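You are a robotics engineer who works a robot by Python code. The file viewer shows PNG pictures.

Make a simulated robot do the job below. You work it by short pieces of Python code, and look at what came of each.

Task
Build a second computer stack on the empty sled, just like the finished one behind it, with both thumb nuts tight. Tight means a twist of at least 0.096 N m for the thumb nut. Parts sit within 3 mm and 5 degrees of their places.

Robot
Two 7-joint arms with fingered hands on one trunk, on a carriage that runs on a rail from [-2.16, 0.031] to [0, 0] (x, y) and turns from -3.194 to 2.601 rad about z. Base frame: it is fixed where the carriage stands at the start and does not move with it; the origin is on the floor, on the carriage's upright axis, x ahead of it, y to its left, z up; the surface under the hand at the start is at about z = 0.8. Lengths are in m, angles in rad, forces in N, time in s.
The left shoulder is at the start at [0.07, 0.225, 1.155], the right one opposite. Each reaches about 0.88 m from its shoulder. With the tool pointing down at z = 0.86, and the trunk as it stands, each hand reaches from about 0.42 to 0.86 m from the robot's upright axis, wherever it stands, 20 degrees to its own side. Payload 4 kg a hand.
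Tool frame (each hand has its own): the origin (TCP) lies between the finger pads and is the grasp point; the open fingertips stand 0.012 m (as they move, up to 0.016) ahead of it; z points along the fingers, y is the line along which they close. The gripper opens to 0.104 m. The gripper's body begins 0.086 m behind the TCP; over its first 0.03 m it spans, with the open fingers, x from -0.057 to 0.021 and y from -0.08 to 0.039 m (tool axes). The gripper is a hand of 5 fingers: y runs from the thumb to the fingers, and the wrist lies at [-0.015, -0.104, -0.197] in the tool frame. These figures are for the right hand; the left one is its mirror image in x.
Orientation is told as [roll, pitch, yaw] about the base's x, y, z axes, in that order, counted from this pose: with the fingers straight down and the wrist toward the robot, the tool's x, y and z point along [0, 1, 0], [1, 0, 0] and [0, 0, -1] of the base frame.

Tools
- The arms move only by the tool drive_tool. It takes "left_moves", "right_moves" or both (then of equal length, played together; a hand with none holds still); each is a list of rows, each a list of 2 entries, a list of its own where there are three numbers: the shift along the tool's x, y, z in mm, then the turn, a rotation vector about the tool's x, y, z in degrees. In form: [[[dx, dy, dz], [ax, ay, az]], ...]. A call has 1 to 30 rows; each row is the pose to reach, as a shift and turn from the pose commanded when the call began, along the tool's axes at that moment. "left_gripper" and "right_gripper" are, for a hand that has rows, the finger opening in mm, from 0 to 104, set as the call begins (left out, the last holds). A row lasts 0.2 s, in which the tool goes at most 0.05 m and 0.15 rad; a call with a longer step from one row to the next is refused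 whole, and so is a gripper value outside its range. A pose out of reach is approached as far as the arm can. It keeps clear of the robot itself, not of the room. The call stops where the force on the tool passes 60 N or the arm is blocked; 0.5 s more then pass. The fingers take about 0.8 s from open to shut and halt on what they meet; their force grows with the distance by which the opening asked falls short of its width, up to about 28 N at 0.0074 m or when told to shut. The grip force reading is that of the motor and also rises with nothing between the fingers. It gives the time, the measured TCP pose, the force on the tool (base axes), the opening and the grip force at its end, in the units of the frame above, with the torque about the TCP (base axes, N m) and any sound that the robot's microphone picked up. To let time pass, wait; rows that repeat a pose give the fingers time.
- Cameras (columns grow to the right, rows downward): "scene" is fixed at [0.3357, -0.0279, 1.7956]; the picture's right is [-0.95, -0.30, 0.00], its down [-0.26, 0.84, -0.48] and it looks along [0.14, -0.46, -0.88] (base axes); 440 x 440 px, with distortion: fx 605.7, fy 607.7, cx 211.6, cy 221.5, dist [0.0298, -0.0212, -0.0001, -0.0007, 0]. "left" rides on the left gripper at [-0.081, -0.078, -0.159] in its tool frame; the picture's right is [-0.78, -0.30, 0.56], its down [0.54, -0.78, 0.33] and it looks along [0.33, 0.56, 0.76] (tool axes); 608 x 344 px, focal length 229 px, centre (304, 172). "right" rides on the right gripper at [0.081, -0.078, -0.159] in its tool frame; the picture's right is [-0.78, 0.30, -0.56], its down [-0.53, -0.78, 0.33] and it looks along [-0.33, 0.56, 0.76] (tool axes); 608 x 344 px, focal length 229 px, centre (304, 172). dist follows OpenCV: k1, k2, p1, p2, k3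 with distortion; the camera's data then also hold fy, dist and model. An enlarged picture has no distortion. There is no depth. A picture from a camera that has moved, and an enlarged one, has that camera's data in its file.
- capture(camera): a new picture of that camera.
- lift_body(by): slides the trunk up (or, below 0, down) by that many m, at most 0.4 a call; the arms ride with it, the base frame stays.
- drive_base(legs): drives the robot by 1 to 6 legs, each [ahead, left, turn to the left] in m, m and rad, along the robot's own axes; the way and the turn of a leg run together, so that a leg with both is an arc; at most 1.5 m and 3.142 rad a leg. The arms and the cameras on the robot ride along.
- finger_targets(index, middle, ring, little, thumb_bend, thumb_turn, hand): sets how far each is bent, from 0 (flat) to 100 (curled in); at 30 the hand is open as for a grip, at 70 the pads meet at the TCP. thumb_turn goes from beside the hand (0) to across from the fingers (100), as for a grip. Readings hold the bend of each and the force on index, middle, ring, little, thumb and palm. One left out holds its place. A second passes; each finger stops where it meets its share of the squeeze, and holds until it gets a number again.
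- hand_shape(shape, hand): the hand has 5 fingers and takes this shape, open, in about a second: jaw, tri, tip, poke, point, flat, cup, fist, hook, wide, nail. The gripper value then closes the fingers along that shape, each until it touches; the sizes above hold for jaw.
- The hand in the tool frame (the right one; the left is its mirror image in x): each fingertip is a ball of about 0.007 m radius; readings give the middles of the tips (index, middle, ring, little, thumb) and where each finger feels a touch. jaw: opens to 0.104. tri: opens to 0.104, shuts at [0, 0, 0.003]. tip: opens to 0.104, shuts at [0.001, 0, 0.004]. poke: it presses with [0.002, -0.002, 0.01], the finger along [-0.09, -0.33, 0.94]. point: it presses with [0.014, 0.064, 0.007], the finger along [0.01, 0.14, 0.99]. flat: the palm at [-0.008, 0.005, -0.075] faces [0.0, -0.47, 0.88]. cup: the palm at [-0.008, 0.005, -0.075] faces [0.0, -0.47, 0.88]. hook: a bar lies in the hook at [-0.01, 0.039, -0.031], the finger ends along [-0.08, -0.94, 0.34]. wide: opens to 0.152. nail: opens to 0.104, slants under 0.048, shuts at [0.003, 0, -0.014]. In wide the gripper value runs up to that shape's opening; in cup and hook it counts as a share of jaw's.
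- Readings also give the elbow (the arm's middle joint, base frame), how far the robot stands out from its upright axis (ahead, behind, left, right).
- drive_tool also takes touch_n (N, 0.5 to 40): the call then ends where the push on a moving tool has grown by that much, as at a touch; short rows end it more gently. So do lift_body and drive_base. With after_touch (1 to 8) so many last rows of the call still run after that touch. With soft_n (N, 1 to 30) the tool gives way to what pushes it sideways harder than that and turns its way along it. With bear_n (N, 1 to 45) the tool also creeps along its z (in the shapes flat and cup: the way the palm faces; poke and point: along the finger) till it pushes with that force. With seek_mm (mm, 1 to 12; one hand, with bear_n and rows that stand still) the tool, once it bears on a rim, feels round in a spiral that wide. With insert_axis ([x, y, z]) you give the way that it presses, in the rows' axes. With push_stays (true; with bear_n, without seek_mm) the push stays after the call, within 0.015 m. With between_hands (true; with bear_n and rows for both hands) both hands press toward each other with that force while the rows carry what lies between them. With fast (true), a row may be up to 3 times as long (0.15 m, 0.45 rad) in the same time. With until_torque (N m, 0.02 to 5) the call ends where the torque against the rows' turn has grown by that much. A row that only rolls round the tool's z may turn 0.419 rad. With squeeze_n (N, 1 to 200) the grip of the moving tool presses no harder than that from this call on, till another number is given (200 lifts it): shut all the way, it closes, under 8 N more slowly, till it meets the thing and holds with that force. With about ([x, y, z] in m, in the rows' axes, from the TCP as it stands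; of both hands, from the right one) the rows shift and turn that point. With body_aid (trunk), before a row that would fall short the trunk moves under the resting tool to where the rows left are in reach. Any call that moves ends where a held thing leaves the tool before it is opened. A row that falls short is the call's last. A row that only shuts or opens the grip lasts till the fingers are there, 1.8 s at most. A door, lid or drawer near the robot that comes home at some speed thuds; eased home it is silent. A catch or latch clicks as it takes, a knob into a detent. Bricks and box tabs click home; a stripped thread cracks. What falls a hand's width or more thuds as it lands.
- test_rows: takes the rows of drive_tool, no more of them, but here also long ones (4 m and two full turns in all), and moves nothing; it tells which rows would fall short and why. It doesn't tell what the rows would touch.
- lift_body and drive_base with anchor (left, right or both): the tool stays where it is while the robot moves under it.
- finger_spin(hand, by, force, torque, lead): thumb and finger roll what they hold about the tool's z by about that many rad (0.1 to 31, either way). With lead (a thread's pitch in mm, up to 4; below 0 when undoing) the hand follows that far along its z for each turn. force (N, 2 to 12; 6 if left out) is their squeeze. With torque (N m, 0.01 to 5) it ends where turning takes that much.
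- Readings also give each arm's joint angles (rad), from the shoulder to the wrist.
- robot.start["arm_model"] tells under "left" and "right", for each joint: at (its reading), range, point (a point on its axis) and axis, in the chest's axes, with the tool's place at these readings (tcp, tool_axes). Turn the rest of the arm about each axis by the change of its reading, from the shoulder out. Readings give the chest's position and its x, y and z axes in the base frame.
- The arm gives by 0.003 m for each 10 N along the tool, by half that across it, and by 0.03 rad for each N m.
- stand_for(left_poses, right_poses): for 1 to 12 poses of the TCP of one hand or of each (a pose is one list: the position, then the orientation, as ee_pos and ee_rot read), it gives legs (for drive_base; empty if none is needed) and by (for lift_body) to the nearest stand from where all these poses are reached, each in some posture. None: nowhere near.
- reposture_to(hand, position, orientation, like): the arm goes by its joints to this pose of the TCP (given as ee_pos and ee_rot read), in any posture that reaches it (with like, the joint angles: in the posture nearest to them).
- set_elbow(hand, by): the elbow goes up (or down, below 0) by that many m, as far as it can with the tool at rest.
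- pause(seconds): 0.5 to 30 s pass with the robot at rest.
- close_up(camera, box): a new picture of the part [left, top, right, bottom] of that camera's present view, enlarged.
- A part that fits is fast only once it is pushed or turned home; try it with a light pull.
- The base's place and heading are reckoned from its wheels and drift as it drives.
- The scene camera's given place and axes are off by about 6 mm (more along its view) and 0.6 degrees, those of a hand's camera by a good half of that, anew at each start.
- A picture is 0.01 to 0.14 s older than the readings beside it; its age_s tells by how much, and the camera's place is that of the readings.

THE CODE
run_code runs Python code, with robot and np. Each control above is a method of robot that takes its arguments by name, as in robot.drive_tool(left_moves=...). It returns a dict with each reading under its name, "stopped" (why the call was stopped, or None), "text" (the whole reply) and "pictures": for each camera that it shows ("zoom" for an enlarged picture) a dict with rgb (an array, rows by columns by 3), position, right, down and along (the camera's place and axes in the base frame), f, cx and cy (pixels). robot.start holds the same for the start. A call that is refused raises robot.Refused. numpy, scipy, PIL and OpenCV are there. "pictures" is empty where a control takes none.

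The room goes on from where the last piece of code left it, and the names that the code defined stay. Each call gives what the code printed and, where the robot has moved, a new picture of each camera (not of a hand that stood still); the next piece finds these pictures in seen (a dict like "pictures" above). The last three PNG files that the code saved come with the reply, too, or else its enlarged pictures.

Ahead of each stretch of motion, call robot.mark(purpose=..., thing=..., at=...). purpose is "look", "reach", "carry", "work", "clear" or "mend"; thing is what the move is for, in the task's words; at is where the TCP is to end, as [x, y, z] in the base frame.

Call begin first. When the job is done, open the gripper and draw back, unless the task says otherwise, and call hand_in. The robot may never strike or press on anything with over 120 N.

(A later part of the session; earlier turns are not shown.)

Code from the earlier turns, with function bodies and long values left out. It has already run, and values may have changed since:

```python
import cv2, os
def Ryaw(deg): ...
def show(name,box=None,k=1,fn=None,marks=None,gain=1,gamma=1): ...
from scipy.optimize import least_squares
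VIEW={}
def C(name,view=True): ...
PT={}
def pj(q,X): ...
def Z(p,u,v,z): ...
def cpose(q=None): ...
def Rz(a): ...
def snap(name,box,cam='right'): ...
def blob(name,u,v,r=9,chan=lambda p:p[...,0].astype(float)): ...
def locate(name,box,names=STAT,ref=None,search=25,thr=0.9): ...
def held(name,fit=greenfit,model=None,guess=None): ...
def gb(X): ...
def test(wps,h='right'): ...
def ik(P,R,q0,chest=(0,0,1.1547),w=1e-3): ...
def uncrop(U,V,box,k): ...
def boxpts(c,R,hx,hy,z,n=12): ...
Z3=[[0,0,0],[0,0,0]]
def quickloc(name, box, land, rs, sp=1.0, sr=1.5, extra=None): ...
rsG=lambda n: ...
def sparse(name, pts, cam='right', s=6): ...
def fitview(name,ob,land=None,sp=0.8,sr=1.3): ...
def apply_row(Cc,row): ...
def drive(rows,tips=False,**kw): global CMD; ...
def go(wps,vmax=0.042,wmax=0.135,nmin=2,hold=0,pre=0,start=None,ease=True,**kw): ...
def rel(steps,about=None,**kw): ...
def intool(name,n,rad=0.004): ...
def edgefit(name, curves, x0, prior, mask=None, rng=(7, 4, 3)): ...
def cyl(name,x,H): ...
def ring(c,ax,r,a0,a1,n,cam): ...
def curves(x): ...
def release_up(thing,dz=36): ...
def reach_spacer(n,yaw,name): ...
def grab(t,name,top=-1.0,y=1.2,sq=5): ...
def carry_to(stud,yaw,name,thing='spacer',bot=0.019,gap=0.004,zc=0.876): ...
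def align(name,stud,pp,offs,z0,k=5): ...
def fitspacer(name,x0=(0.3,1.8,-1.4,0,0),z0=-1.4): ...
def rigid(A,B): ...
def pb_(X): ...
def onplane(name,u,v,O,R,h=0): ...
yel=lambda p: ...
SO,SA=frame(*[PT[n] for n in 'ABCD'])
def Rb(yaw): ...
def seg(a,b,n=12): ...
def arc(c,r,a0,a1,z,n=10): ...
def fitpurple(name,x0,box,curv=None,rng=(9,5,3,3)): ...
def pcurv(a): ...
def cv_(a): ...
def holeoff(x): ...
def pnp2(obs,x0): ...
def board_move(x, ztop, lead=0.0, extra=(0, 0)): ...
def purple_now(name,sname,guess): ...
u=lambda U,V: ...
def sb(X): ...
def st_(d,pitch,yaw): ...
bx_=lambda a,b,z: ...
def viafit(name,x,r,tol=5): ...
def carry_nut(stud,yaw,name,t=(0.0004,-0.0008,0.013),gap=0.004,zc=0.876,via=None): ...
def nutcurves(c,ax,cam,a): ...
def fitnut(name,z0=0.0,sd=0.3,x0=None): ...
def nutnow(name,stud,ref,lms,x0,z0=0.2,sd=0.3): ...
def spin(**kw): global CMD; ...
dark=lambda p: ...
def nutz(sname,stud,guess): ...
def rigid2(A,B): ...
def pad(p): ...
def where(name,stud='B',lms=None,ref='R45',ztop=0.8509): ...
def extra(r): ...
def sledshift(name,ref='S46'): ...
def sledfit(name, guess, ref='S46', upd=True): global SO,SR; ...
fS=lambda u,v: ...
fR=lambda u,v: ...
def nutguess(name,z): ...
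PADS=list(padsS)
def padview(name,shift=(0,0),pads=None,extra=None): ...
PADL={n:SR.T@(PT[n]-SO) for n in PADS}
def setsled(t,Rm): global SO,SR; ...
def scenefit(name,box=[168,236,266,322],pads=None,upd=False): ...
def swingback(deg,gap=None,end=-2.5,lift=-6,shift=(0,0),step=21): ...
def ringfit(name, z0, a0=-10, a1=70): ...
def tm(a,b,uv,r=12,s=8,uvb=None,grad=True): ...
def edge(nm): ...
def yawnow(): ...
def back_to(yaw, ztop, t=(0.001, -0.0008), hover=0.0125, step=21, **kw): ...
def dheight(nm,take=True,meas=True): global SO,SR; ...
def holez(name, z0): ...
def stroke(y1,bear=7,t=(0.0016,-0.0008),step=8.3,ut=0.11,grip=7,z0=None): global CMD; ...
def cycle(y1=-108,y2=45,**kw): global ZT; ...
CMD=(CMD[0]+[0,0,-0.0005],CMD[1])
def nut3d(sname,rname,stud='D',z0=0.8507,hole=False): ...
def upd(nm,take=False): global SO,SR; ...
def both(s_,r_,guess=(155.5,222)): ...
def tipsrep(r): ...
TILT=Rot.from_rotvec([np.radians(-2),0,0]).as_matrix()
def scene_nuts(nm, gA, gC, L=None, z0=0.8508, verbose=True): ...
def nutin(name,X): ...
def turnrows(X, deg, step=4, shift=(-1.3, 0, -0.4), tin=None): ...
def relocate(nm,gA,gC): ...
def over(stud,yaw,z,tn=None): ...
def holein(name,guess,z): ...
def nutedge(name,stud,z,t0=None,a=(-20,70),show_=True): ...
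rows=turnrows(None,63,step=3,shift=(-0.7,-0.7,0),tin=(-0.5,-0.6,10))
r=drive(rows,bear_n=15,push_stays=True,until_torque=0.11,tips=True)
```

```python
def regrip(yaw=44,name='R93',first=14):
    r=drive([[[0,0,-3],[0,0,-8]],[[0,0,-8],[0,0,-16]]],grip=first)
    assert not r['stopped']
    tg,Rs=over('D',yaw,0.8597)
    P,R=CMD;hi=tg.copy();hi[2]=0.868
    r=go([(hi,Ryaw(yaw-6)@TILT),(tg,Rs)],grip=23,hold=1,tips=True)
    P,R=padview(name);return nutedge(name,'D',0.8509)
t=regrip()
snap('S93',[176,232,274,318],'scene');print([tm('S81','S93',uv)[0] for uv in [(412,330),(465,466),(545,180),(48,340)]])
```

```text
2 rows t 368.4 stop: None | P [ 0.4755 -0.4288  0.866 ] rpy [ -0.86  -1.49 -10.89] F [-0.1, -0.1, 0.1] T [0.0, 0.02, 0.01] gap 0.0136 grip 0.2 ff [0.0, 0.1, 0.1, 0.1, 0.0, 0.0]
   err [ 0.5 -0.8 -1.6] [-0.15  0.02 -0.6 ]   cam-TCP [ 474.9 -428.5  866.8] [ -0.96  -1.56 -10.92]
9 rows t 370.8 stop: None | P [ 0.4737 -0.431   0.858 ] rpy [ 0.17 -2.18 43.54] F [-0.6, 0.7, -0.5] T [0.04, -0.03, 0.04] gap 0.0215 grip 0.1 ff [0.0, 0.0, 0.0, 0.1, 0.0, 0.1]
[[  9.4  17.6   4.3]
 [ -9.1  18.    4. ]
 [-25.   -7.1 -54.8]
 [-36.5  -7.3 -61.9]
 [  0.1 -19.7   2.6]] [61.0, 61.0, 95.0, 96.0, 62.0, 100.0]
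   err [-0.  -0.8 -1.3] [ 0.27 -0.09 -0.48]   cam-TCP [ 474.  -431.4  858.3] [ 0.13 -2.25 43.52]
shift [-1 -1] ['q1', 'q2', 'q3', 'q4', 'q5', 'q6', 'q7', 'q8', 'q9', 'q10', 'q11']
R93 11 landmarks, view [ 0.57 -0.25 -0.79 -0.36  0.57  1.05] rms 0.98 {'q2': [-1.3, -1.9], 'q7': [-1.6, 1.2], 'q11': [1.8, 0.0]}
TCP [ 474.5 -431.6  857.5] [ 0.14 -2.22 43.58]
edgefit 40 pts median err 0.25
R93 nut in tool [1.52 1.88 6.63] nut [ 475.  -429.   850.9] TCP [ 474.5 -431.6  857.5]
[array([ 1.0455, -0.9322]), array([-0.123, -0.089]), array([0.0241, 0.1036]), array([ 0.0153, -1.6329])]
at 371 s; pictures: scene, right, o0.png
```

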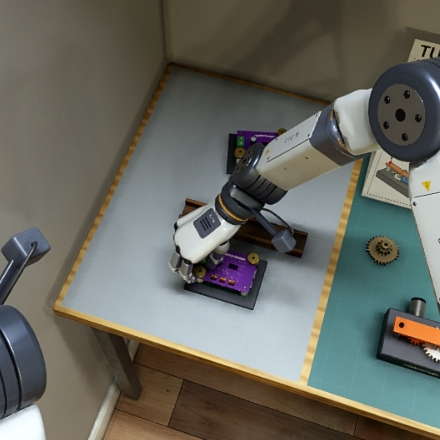

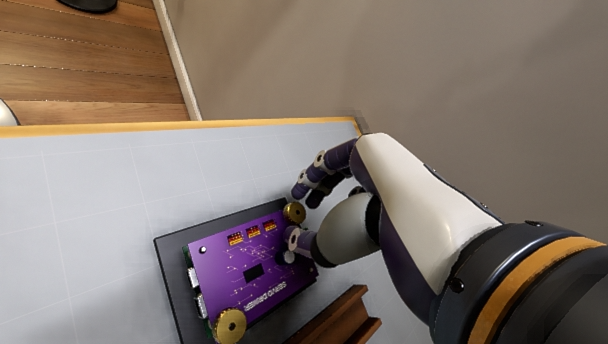

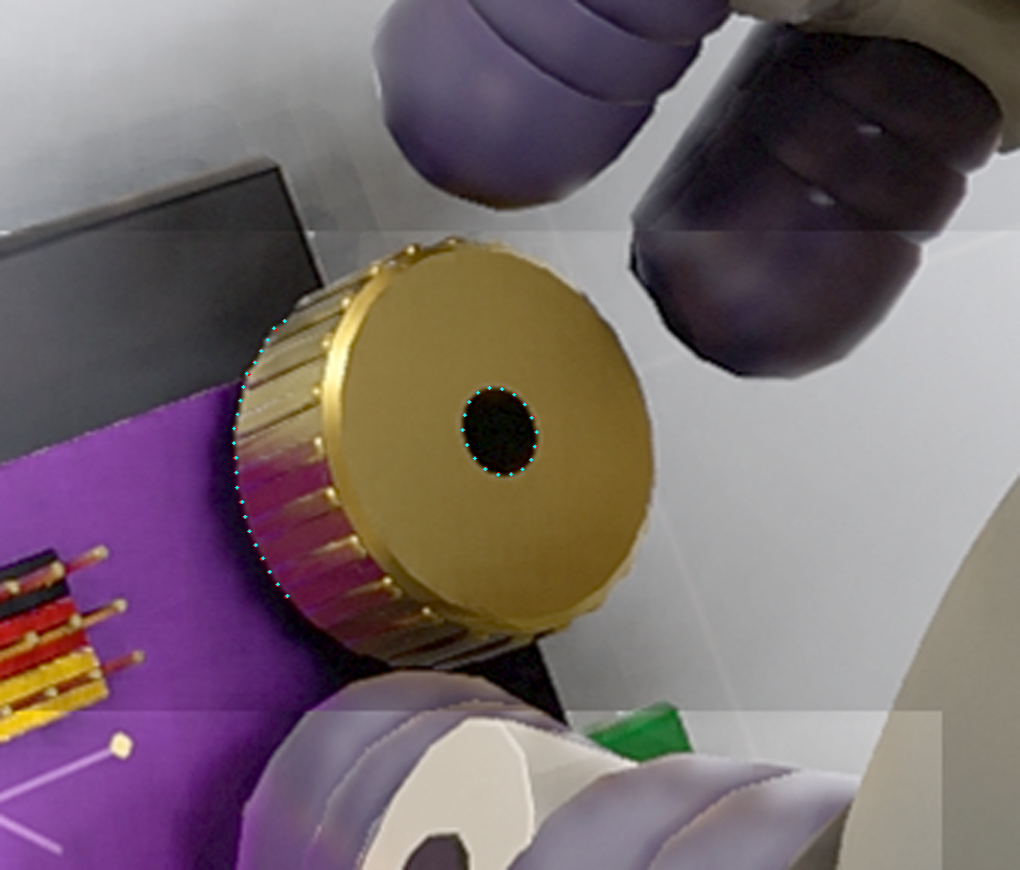

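```python
r=drive([[[0.2,0.7,-0.5],[0,0,0]]]*3,grip=5,squeeze_n=20,tips=True)
def nutfromtouch(r):
    T_=np.array([r['right_touch'][i] for i in (0,1,4)],float)*1e3
    s=least_squares(lambda c:np.linalg.norm(T_[:,:2]-c,axis=1)-9.7,[0,0]);print('   nut from touches',s.x.round(1),s.fun.round(1));return s.x
if all(r['right_touch'][i] is not None for i in (0,1,4)):
    c=nutfromtouch(r)
    deg=yawnow()+12
    rows=[Z3]*3+turnrows(None,deg,step=3,shift=(0,0,0),tin=(c[0],c[1],10))
    r=drive(rows,bear_n=15,push_stays=True,until_torque=0.125,tips=True);extra(r);nutfromtouch(r)
snap('S94',[176,232,274,318],'scene');print([tm('S81','S94',uv)[0] for uv in [(465,466),(545,180),(48,340)]])
sparse('R94',[cpose()[0]]);show('R94',box=[1550,1080,2000,1480],k=2.2,gamma=.7,fn='b.png')
```

```text
3 rows t 372.3 stop: None | P [ 0.4736 -0.4301  0.8582] rpy [ 0.23 -2.12 43.49] F [0.0, 0.1, 1.7] T [-0.03, 0.01, 0.0] gap 0.0107 grip 5.0 ff [1.4, 3.1, 0.1, 0.0, 4.6, 0.0]
[[  9.3  11.2   3.8]
 [ -7.3  12.1   3.8]
 [-24.4  -6.7 -59.7]
 [-37.1  -6.5 -65.6]
 [  0.1 -11.7   2.6]] [66.0, 66.0, 98.0, 99.0, 67.0, 100.0]
right_touch [[0.0071, 0.0094, 0.0081], [-0.0041, 0.0094, 0.0104], None, None, [-0.0009, -0.0072, 0.0074]]
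   err [-0.1 -1.4 -1. ] [ 0.06 -0.04 -0.5 ]   cam-TCP [ 474.4 -432.   859.1] [ 0.04 -2.12 43.4 ]
   nut from touches [1.7 1.8] [-0.3 -0.1 -0.4]
22 rows t 376.6 stop: stopped in row 17 (right hand): the torque grew by the amount asked; the commanded pose is now the measured one | P [ 0.4739 -0.4299  0.8584] rpy [-0.34 -2.46  5.84] F [-3.2, -3.1, 10.7] T [0.0, 0.05, 0.0] gap 0.0091 grip 15.4 ff [6.9, 5.4, 0.1, 0.0, 25.8, 0.0]
[[  7.3   8.9   2. ]
 [ -9.   10.2   3.8]
 [-24.6  -4.5 -62.6]
 [-36.1  -6.  -69.3]
 [  1.2  -6.3   1.2]] [70.0, 69.0, 100.0, 100.0, 68.0, 100.0]
right_touch [[0.0065, 0.0082, 0.0089], [-0.0049, 0.0066, 0.0102], None, None, [0.0011, -0.0078, 0.009]]
   cam-TCP [ 473.2 -432.2  858.1] [-0.56 -2.55  5.84]
['right_contact_force: [-3.2, -3.1, 10.7]', 'right_torque: [0.0, 0.05, 0.0]', 'right_touch: [[0.0065, 0.0082, 0.0089], [-0.0049, 0.0066, 0.0102], -, -, [0.0011, -0.0078, 0.009]]', "right joints allow a turn about the tool's z of: [2.793, -6.283]", 'stopped in row 17 (right hand): the torque grew by the amount asked; the commanded pose is now the measured one']
   nut from touches [2.2 0.7] [-1.  -0.5 -1.2]
[array([-0.2507, -0.1297]), array([0.2123, 0.1256]), array([-0.243 ,  0.0794])]
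at 377 s; pictures: scene, right, b.png
```

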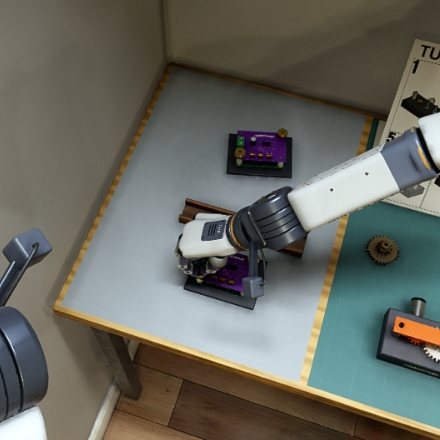

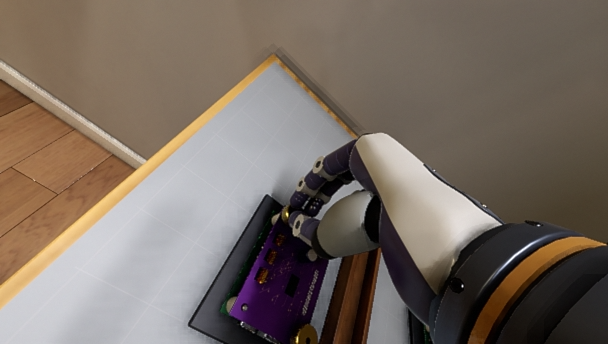

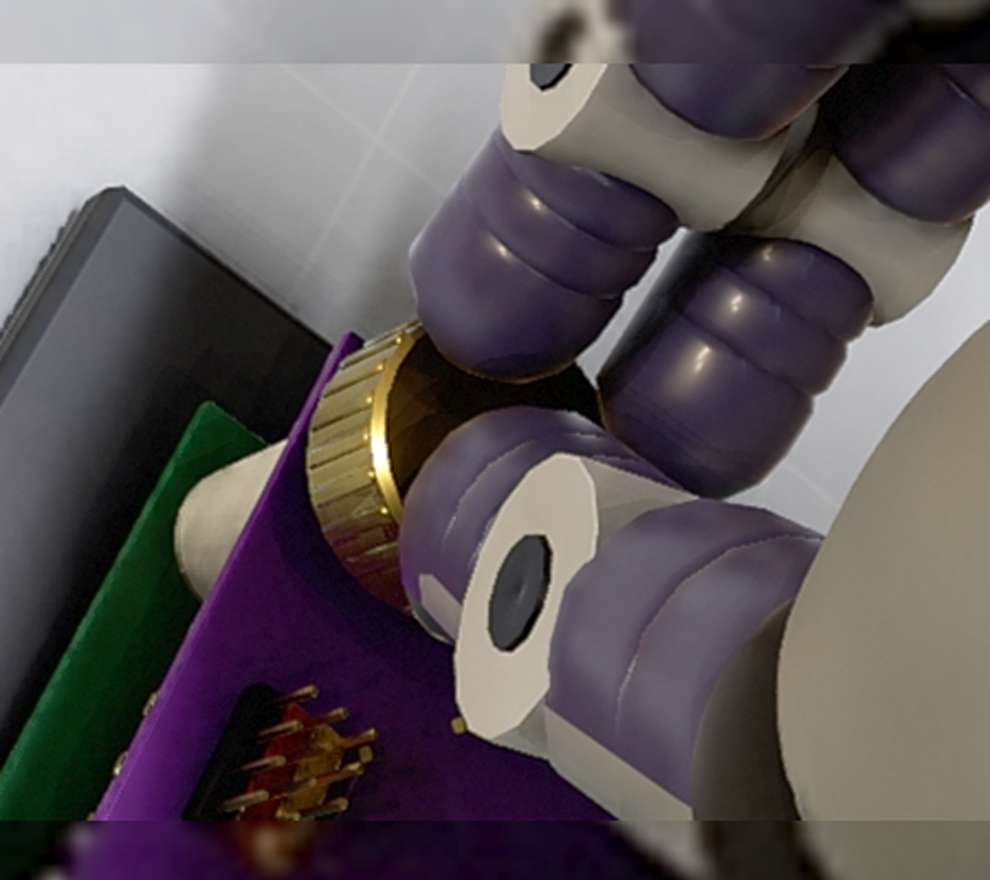

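```python
rows=turnrows(None,8,step=2,shift=(-0.3,-0.5,0),tin=(1.6,0.9,10))
r=drive([Z3]*2+rows,bear_n=15,push_stays=True,until_torque=0.17,tips=True);extra(r);nutfromtouch(r);print(r['right_joint angles'])
```

```text
6 rows t 378.4 stop: None | P [ 0.4739 -0.4295  0.8583] rpy [-0.52 -2.46 -1.95] F [-4.7, -4.3, 12.8] T [-0.04, 0.11, 0.0] gap 0.0091 grip 16.7 ff [6.2, 7.4, 0.0, 0.1, 31.2, 0.0]
[[  9.5   9.    2.5]
 [ -9.   10.2   3.8]
 [-25.2  -3.3 -65.4]
 [-37.3  -5.  -70.2]
 [  0.   -5.9   1.4]] [70.0, 68.0, 100.0, 100.0, 68.0, 100.0]
right_touch [[0.0061, 0.0071, 0.0083], [-0.0051, 0.0067, 0.0096], None, None, [0.0018, -0.0082, 0.0094]]
   cam-TCP [ 473.4 -432.4  858.3] [-0.7  -2.55 -2.08]
['right_contact_force: [-4.7, -4.3, 12.8]', 'right_still pressing with: 15', 'right_torque: [-0.04, 0.11, 0.0]', 'right_touch: [[0.0061, 0.0071, 0.0083], [-0.0051, 0.0067, 0.0096], -, -, [0.0018, -0.0082, 0.0094]]', "right joints allow a turn about the tool's z of: [2.618, -6.283]"]
   nut from touches [0.5 0.1] [-0.7 -1.  -1.3]
[-0.34, 1.768, -0.136, 2.049, 0.831, -0.56, 1.045]
at 378 s; pictures: scene, right
```

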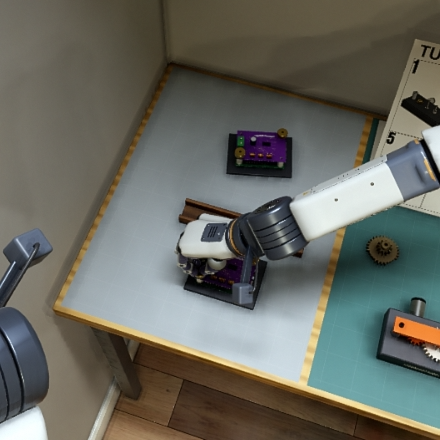

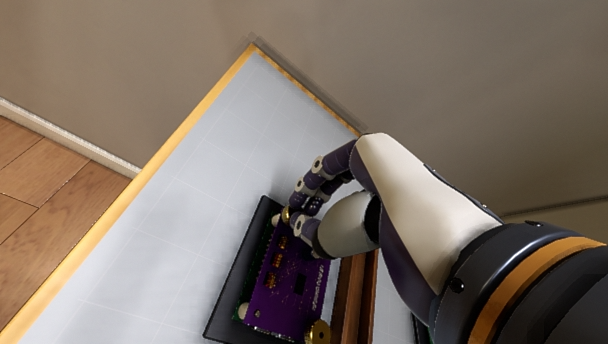

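```python
rows=turnrows(None,15,step=3,shift=(-0.8,-0.8,0),tin=(0.4,0.0,10))
r=drive(rows,bear_n=15,push_stays=True,until_torque=0.13,tips=True);extra(r);nutfromtouch(r);print(r['right_joint angles'])
snap('S95',[176,232,274,318],'scene');print([tm('S81','S95',uv)[0] for uv in [(465,466),(545,180),(48,340)]])
```

```text
5 rows t 379.8 stop: None | P [ 0.4743 -0.429   0.8585] rpy [ -0.69  -2.46 -16.84] F [-2.8, 0.2, 15.0] T [-0.04, 0.11, 0.16] gap 0.0096 grip 17.4 ff [6.6, 8.1, 0.1, 0.0, 30.2, 0.0]
[[  7.3   8.6   2.4]
 [ -9.5  11.3   3. ]
 [-25.2  -3.3 -65.4]
 [-37.3  -5.  -70.2]
 [ -1.8  -6.4   1.1]] [70.0, 67.0, 100.0, 100.0, 67.0, 100.0]
right_touch [[0.0044, 0.0085, 0.0089], [-0.0116, 0.0085, 0.0116], None, None, [-0.0007, -0.0082, 0.0082]]
   cam-TCP [ 475.1 -429.   857.7] [ -0.75  -2.6  -16.63]
['right_contact_force: [-2.8, 0.2, 15.0]', 'right_still pressing with: 15', 'right_torque: [-0.04, 0.11, 0.16]', 'right_touch: [[0.0044, 0.0085, 0.0089], [-0.0116, 0.0085, 0.0116], -, -, [-0.0007, -0.0082, 0.0082]]', "right joints allow a turn about the tool's z of: [2.269, -0.524]"]
   nut from touches [-3.4  2. ] [0.5 0.8 0.8]
[-0.593, 1.731, 0.154, 2.105, 0.693, -0.822, 1.36]
[array([-0.1666, -0.8043]), None, array([-0.0433, -0.1833])]
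at 380 s; pictures: scene, right, 1521_zoom.png, 1522_zoom.png, 1523_zoom.png
```

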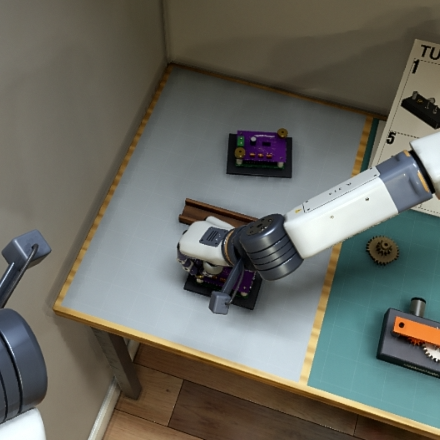

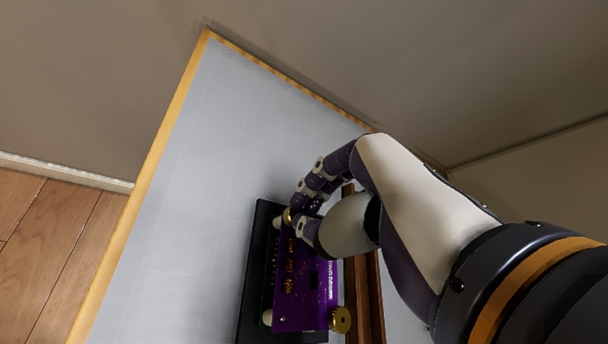

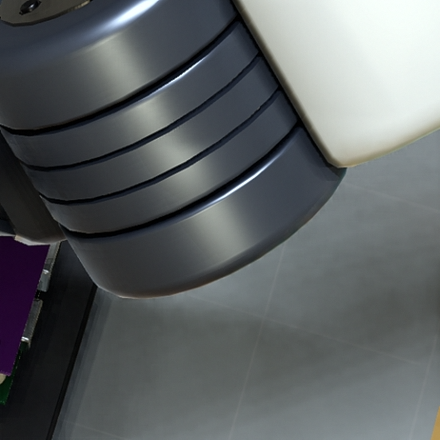

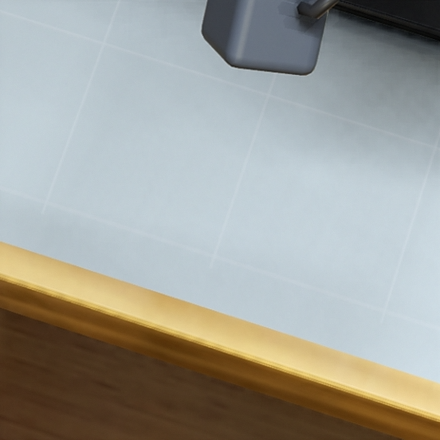

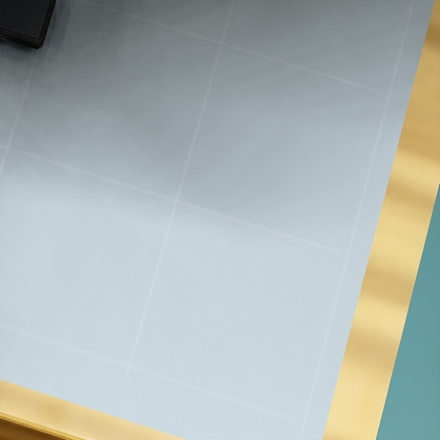

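```python
t=regrip(yaw=45,name='R96')
snap('S96',[176,232,274,318],'scene');show('S96',k=2,fn='a.png')
print([tm('S81','S96',uv)[0] for uv in [(412,330),(465,466),(545,180),(48,340)]])
```

```text
2 rows t 380.8 stop: None | P [ 0.4697 -0.4294  0.8602] rpy [-0.69 -1.95 -1.26] F [0.0, -0.5, -0.1] T [0.03, 0.01, -0.03] gap 0.0128 grip 0.1 ff [0.4, 0.0, 0.0, 0.1, 0.1, 0.0]
right_touch [[0.0066, 0.0122, 0.0089], None, None, None, None]
   err [-3.9 -1.7 -5. ] [ 0.66  0.06 -0.52]   cam-TCP [ 471.2 -431.   861.4] [-0.78 -2.22 -1.16]
8 rows t 382.8 stop: None | P [ 0.4728 -0.4306  0.8539] rpy [ 0.57 -2.06 44.58] F [0.2, 0.3, 0.5] T [0.01, 0.01, -0.01] gap 0.0212 grip 0.1 ff [0.1, 0.0, 0.1, 0.0, 0.0, 0.1]
[[  8.2  18.9   4.3]
 [ -9.   18.8   3.1]
 [-24.4  -6.5 -57.1]
 [-35.6  -8.  -62.5]
 [  0.2 -18.7   3.1]] [61.0, 61.0, 95.0, 96.0, 62.0, 100.0]
   err [-0.8 -1.3 -5.7] [ 0.48  0.3  -0.38]   cam-TCP [ 473.3 -432.3  853.8] [ 0.56 -2.12 44.6 ]
shift [ 3 -1] ['q1', 'q2', 'q3', 'q4', 'q5', 'q6', 'q7', 'q8', 'q9', 'q10', 'q11']
R96 11 landmarks, view [-0.08  0.04 -0.51 -0.06  0.86 -0.35] rms 0.93 {'q2': [-0.9, -1.8], 'q5': [1.6, -1.4], 'q7': [-1.9, 1.1]}
TCP [ 473.1 -432.3  853.2] [ 0.59 -2.09 44.58]
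edgefit 40 pts median err 0.25
R96 nut in tool [0.41 2.99 2.42] nut [ 475.  -429.8  850.9] TCP [ 473.1 -432.3  853.2]
[array([0.8846, 0.1534]), array([-0.2846, -0.0613]), array([-0.2294,  0.2837]), array([-0.1213, -1.3007])]
at 383 s; pictures: scene, right, o0.png, a.png
```

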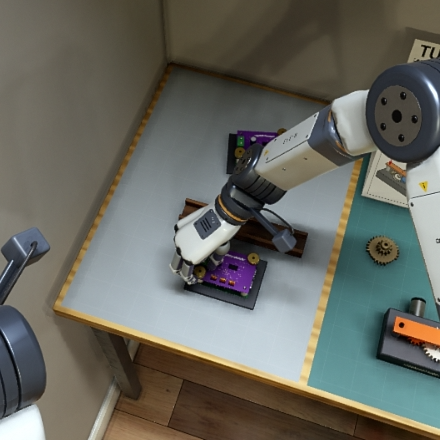

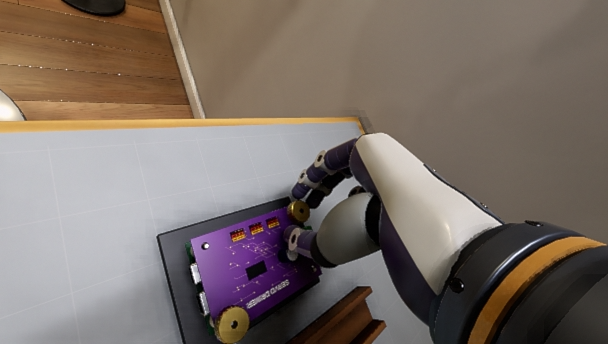

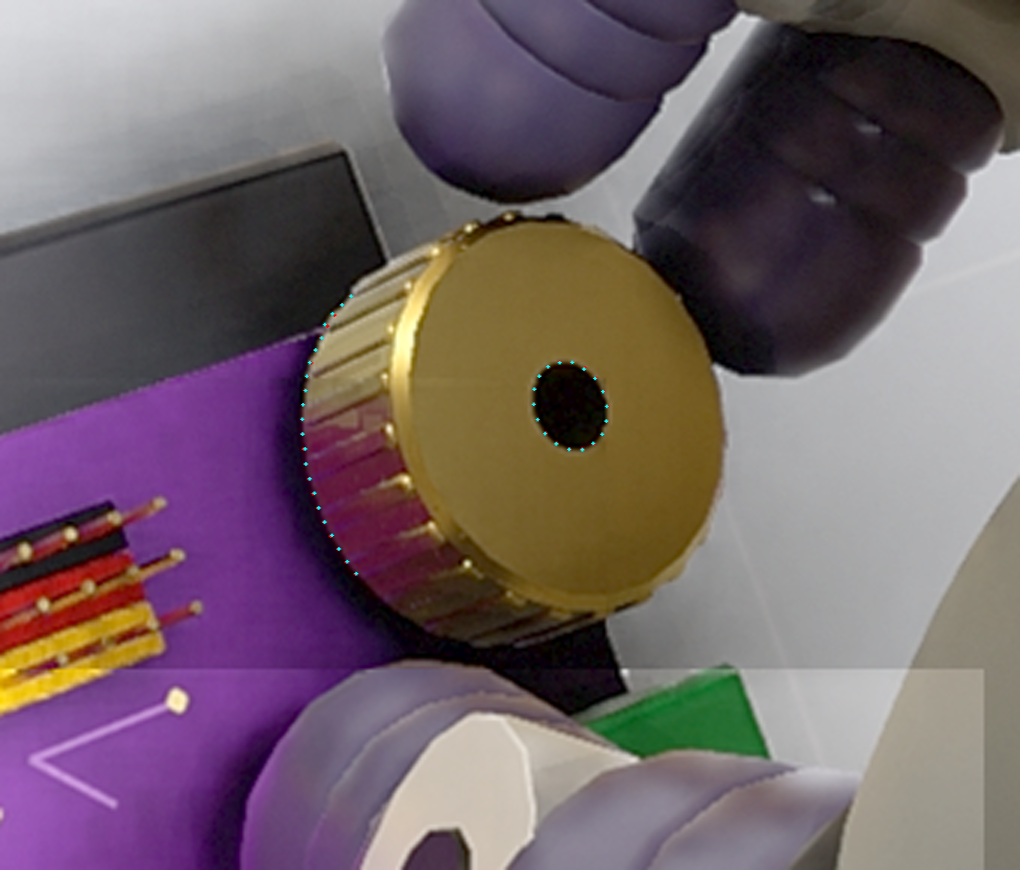

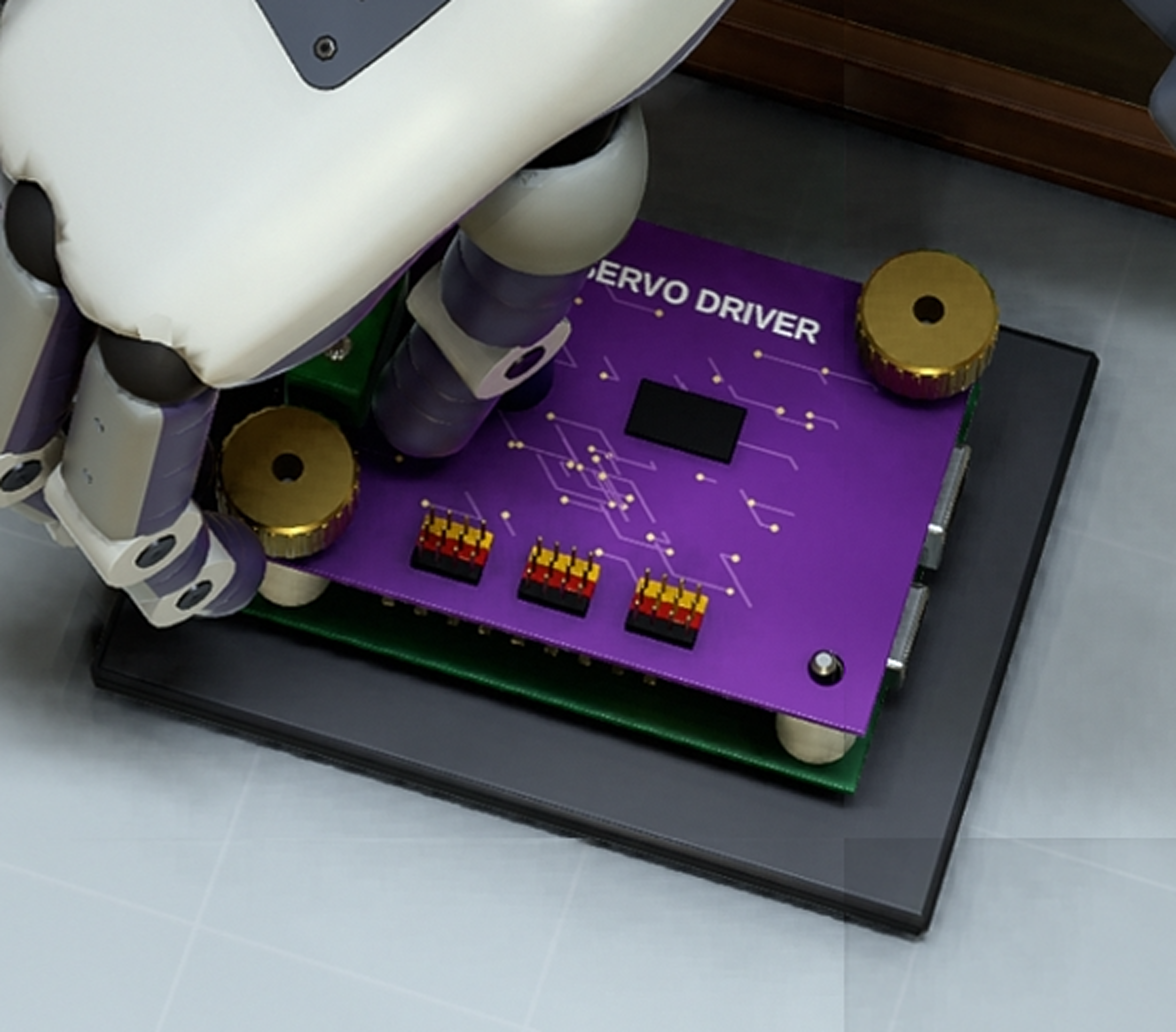

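```python
def boardfit(nm):
    q=C(nm);im=q['rgb'][...,1].astype(np.float32);dog=cv2.GaussianBlur(im,(0,0),1.2)-cv2.GaussianBlur(im,(0,0),3.5);cur={}
    for n in PADS:
        p=pj(q,PT[n])[0];g=np.round(p).astype(int);w=dog[g[1]-5:g[1]+6,g[0]-5:g[0]+6];jj,ii=np.unravel_index(np.argmax(w),w.shape)
        if w.max()>10 and 0<ii<10 and 0<jj<10:
            b_=blob(nm,g[0]-5+ii,g[1]-5+jj,r=4,chan=pad)
            if b_ is not None: cur[n]=Z(nm,*b_,0.8374)
    for it in range(2):
        A_=np.array([PADL[n] for n in cur]);B_=np.array([cur[n] for n in cur]);tb,Rb_=rigid2(A_,B_)
        e=np.linalg.norm((A_@Rb_.T+tb-B_)[:,:2],axis=1);cur={n:cur[n] for n,x in zip(cur,e) if x<0.0005}
    for n in PADS: PT[n]=Rb_@PADL[n]+tb
    print('board centre - sled centre',(SR.T@(tb-SO)*1e3).round(2))
boardfit('S96');P,R=padview('R96')
sparse('R96b',[PT['nB'],cpose()[0]]);VIEW['R96b']=VIEW['R96']
for rn,st in (('R96','D'),('R96b','B')):
    try: nut3d('S96',rn,stud=st,hole=True)
    except Exception as e: print(st,e)
print(tm('S81','S96',(144,232),r=9,s=4,grad=False),tm('S81','S96',(160,262),r=10,s=4))
print(CMD[0])
```

```text
rot -0.44 res [[-0.01, -0.09], [-0.17, 0.19], [0.11, 0.07], [-0.06, -0.06], [0.1, 0.05], [-0.07, -0.03], [-0.11, 0.06], [0.03, -0.06], [0.01, -0.02], [-0.05, -0.05], [0.04, -0.03], [0.17, -0.02]]
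rot -0.44 res [[-0.01, -0.09], [-0.17, 0.19], [0.11, 0.07], [-0.06, -0.06], [0.1, 0.05], [-0.07, -0.03], [-0.11, 0.06], [0.03, -0.06], [0.01, -0.02], [-0.05, -0.05], [0.04, -0.03], [0.17, -0.02]]
board centre - sled centre [-0.1   0.36  0.  ]
shift [ 7 -3] ['q1', 'q2', 'q3', 'q4', 'q5', 'q6', 'q7', 'q8', 'q9', 'q10', 'q11']
R96 11 landmarks, view [-0.52  0.07 -0.6  -0.05  1.16 -0.6 ] rms 0.94 {'q2': [-0.9, -1.8], 'q5': [1.5, -1.5], 'q7': [-1.8, 1.1]}
TCP [ 472.6 -432.3  853.1] [ 0.6  -2.07 44.56]
edgefit 40 pts median err 0.25
edgefit 40 pts median err 0.23
S96 R96 nut top [ 474.67 -429.9   850.58] [0.08, 0.08]
edgefit 39 pts median err 0.16
edgefit 40 pts median err 0.45
S96 R96b nut top [ 394.4  -480.93  851.06] [0.06, 0.06]
(array([-0.4178,  0.2527]), 0.9301139712333679) (array([-0.8433,  1.1547]), 0.9188741445541382)
[ 0.4739 -0.431   0.8585]
at 383 s; pictures: 1549_zoom.png, 1552_zoom.png, 1553_zoom.png
```

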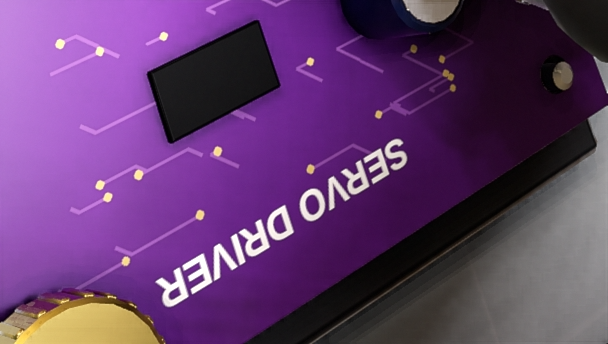

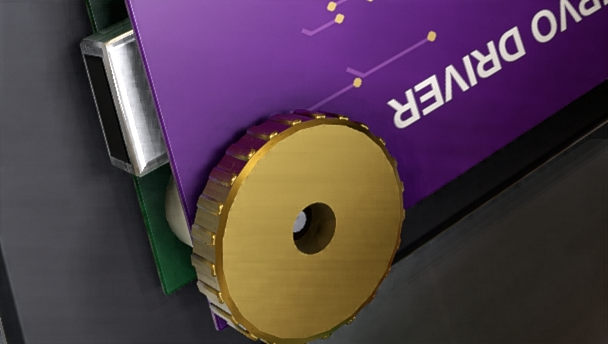

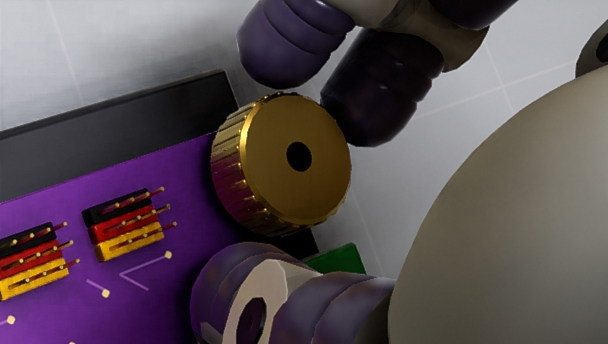

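```python
CMD=(np.r_[CMD[0][:2],0.8543],CMD[1])
r=drive([[[-0.2,0.7,-2.5],[0,0,0]],[[-0.3,1.2,-4.0],[0,0,0]]])
P,R=padview('R97');t=nutedge('R97','D',0.8507)
if abs(t[0]-0.8)<1.8 and abs(t[1]-1)<1.8 and 6<t[2]<9:
    r=drive([Z3]*3,grip=5,squeeze_n=20,tips=True)
    if all(r['right_touch'][i] is not None for i in (0,1,4)):
        c=nutfromtouch(r)
        rows=[Z3]*3+turnrows(None,yawnow()-14,step=2.5,shift=(0,0,0),tin=(c[0]-0.3,c[1]-0.5,10))
        r=drive(rows,bear_n=15,push_stays=True,until_torque=0.13,tips=True);extra(r);nutfromtouch(r);print(r['right_joint angles'])
```

```text
2 rows t 383.4 stop: None | P [ 0.474  -0.4319  0.8573] rpy [ 0.69 -2.12 44.4 ] F [-0.1, -1.4, -0.3] T [0.03, 0.01, 0.03] gap 0.0212 grip 0.1 ff [0.0, 0.1, 0.1, 0.1, 0.0, 0.0]
   err [-0.6 -2.6 -0.6] [ 0.36  0.3  -0.39]   cam-TCP [ 474.1 -433.2  857.8] [ 0.58 -2.07 44.51]
shift [5 2] ['q1', 'q2', 'q3', 'q4', 'q5', 'q6', 'q7', 'q8', 'q9', 'q10', 'q11']
R97 11 landmarks, view [ 0.08  0.43 -1.12  0.19  0.85 -0.45] rms 0.94 {'q2': [-0.8, -1.7], 'q5': [1.6, -1.6], 'q7': [-1.8, 1.0]}
TCP [ 474.1 -432.8  856.6] [ 0.62 -2.04 44.48]
edgefit 40 pts median err 0.25
R97 nut in tool [1.77 2.22 5.98] nut [ 474.5 -429.8  850.7] TCP [ 474.1 -432.8  856.6]
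at 383 s; pictures: scene, right, o0.png
```

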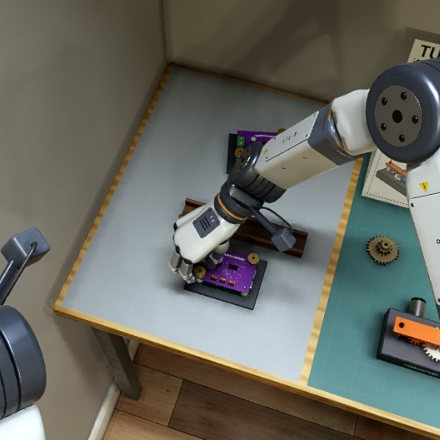

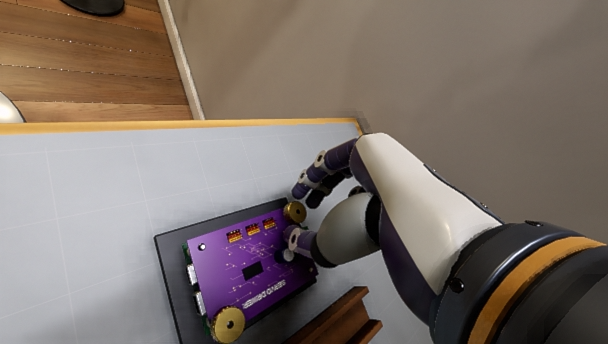

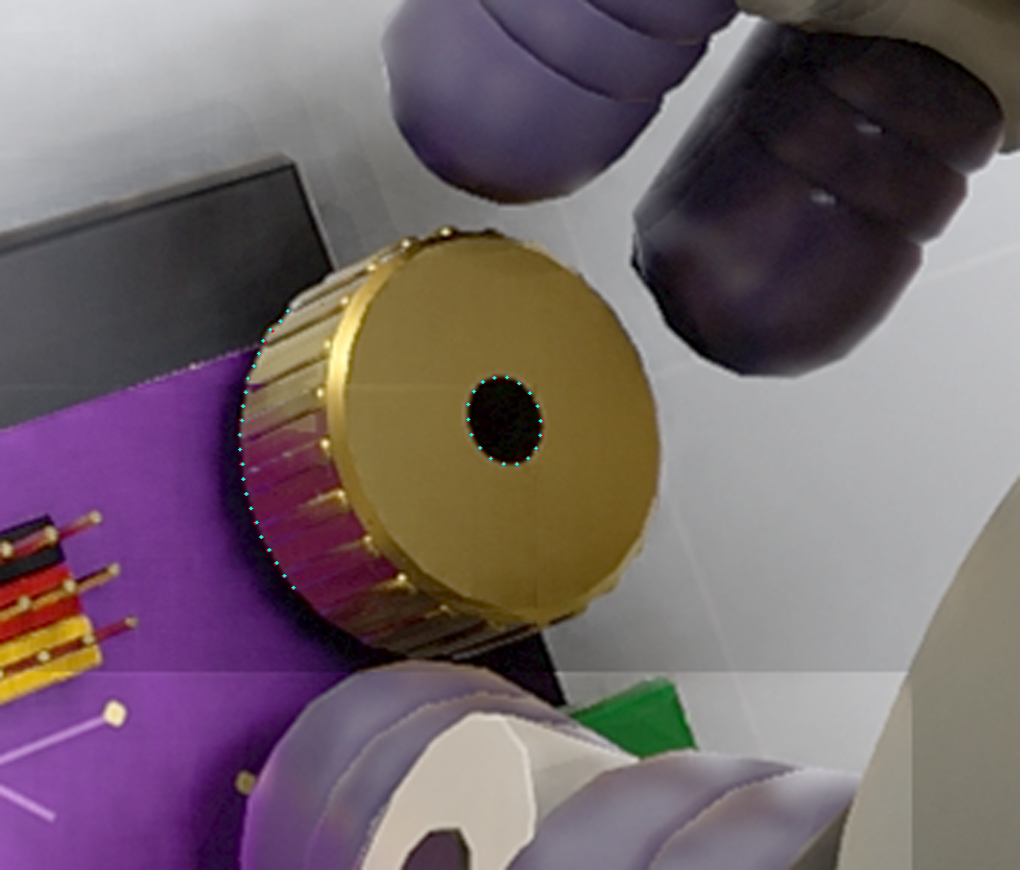

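```python
r=drive([[[0.5,0.8,-1.4],[0,0,0]]]*3,grip=5,squeeze_n=20,tips=True)
if all(r['right_touch'][i] is not None for i in (0,1,4)):
    c=nutfromtouch(r)
    rows=[Z3]*3+turnrows(None,yawnow()-15,step=2.5,shift=(0,0,0),tin=(c[0]-0.3,c[1]-0.5,10))
    r=drive(rows,bear_n=15,push_stays=True,until_torque=0.13,tips=True);extra(r);nutfromtouch(r);print(r['right_joint angles'])
```

```text
3 rows t 384.4 stop: None | P [ 0.4741 -0.4303  0.8584] rpy [ 0.69 -2.12 44.4 ] F [0.9, 0.2, 2.4] T [0.0, 0.0, -0.03] gap 0.0096 grip 6.7 ff [1.2, 2.9, 0.1, 0.0, 3.4, 0.0]
[[  8.8  10.4   3.9]
 [ -9.1  11.7   3.8]
 [-25.9  -7.8 -59. ]
 [-36.   -9.4 -63.6]
 [  0.7  -7.8   2.1]] [67.0, 66.0, 97.0, 98.0, 66.0, 100.0]
right_touch [[0.0067, 0.0087, 0.0088], [-0.0042, 0.0094, 0.0125], None, None, [0.0, -0.0085, 0.0081]]
   err [-0.3 -1.5  0.5] [ 0.37  0.19 -0.38]   cam-TCP [ 474.7 -431.9  860.9] [ 0.6  -2.15 44.44]
   nut from touches [0.7 1.1] [-0.  -0.  -0.1]
15 rows t 388.0 stop: None | P [ 0.4733 -0.4301  0.8587] rpy [ 0.63 -2.01 14.78] F [-2.5, -1.8, 13.5] T [-0.01, 0.07, -0.01] gap 0.0091 grip 14.9 ff [6.9, 6.0, 0.0, 0.0, 19.6, 0.1]
[[  8.1   9.5   2.7]
 [-10.6   9.8   3.5]
 [-24.5  -3.8 -64.8]
 [-37.3  -6.3 -69.8]
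 [  0.5  -7.6   1.3]] [70.0, 68.0, 100.0, 100.0, 67.0, 100.0]
right_touch [[0.0047, 0.0094, 0.01], [-0.0054, 0.0078, 0.0114], None, None, [0.001, -0.0078, 0.0095]]
   cam-TCP [ 472.8 -430.   858.9] [ 0.5  -1.88 14.91]
['right_contact_force: [-2.5, -1.8, 13.5]', 'right_still pressing with: 15', 'right_torque: [-0.01, 0.07, -0.01]', 'right_touch: [[0.0047, 0.0094, 0.01], [-0.0054, 0.0078, 0.0114], -, -, [0.001, -0.0078, 0.0095]]', "right joints allow a turn about the tool's z of: [2.967, -6.283]"]
   nut from touches [1.1 1.1] [-0.6 -0.3 -0.8]
[-0.494, 2.105, -0.255, 1.943, 0.97, -0.026, 0.932]
at 388 s; pictures: scene, right
```

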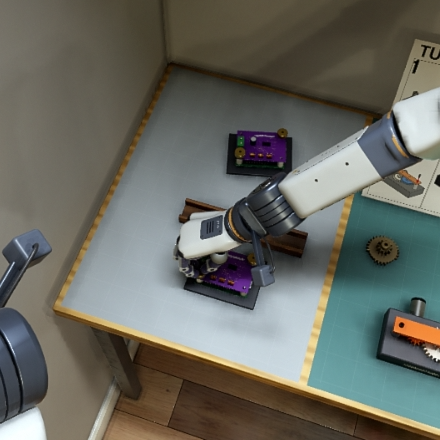

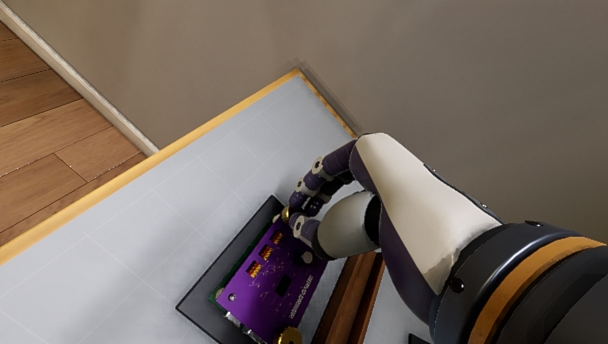

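```python
rows=turnrows(None,yawnow()+8,step=2.5,shift=(-0.3,-0.5,0),tin=(0.8,0.5,10))
r=drive(rows,bear_n=15,push_stays=True,until_torque=0.13,tips=True);extra(r);nutfromtouch(r);print(r['right_joint angles'])
sparse('R98',[cpose()[0]]);show('R98',box=[1550,1080,2000,1480],k=2.2,gamma=.7,fn='b.png')
```

```text
10 rows t 390.3 stop: None | P [ 0.4735 -0.4287  0.8583] rpy [ 0.69 -2.18 -7.85] F [-2.0, -0.1, 14.7] T [-0.02, 0.11, 0.03] gap 0.0092 grip 14.7 ff [6.6, 7.3, 0.0, 0.0, 22.9, 0.0]
[[  8.1   9.5   2.7]
 [ -9.8  11.3   4. ]
 [-24.5  -3.8 -64.8]
 [-37.3  -6.3 -69.8]
 [  0.5  -7.6   1.3]] [70.0, 68.0, 100.0, 100.0, 67.0, 100.0]
right_touch [[0.005, 0.0081, 0.0098], [-0.0073, 0.0079, 0.0114], None, None, [-0.0009, -0.0076, 0.0098]]
   cam-TCP [ 473.5 -430.1  860.7] [ 0.6  -2.32 -8.04]
['right_contact_force: [-2.0, -0.1, 14.7]', 'right_still pressing with: 15', 'right_torque: [-0.02, 0.11, 0.03]', 'right_touch: [[0.005, 0.0081, 0.0098], [-0.0073, 0.0079, 0.0114], -, -, [-0.0009, -0.0076, 0.0098]]', "right joints allow a turn about the tool's z of: [2.618, -6.283]"]
   nut from touches [-1.   1.3] [-0.6 -0.6 -0.8]
[-0.374, 1.754, -0.089, 2.068, 0.785, -0.637, 1.173]
at 390 s; pictures: scene, right, b.png
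```

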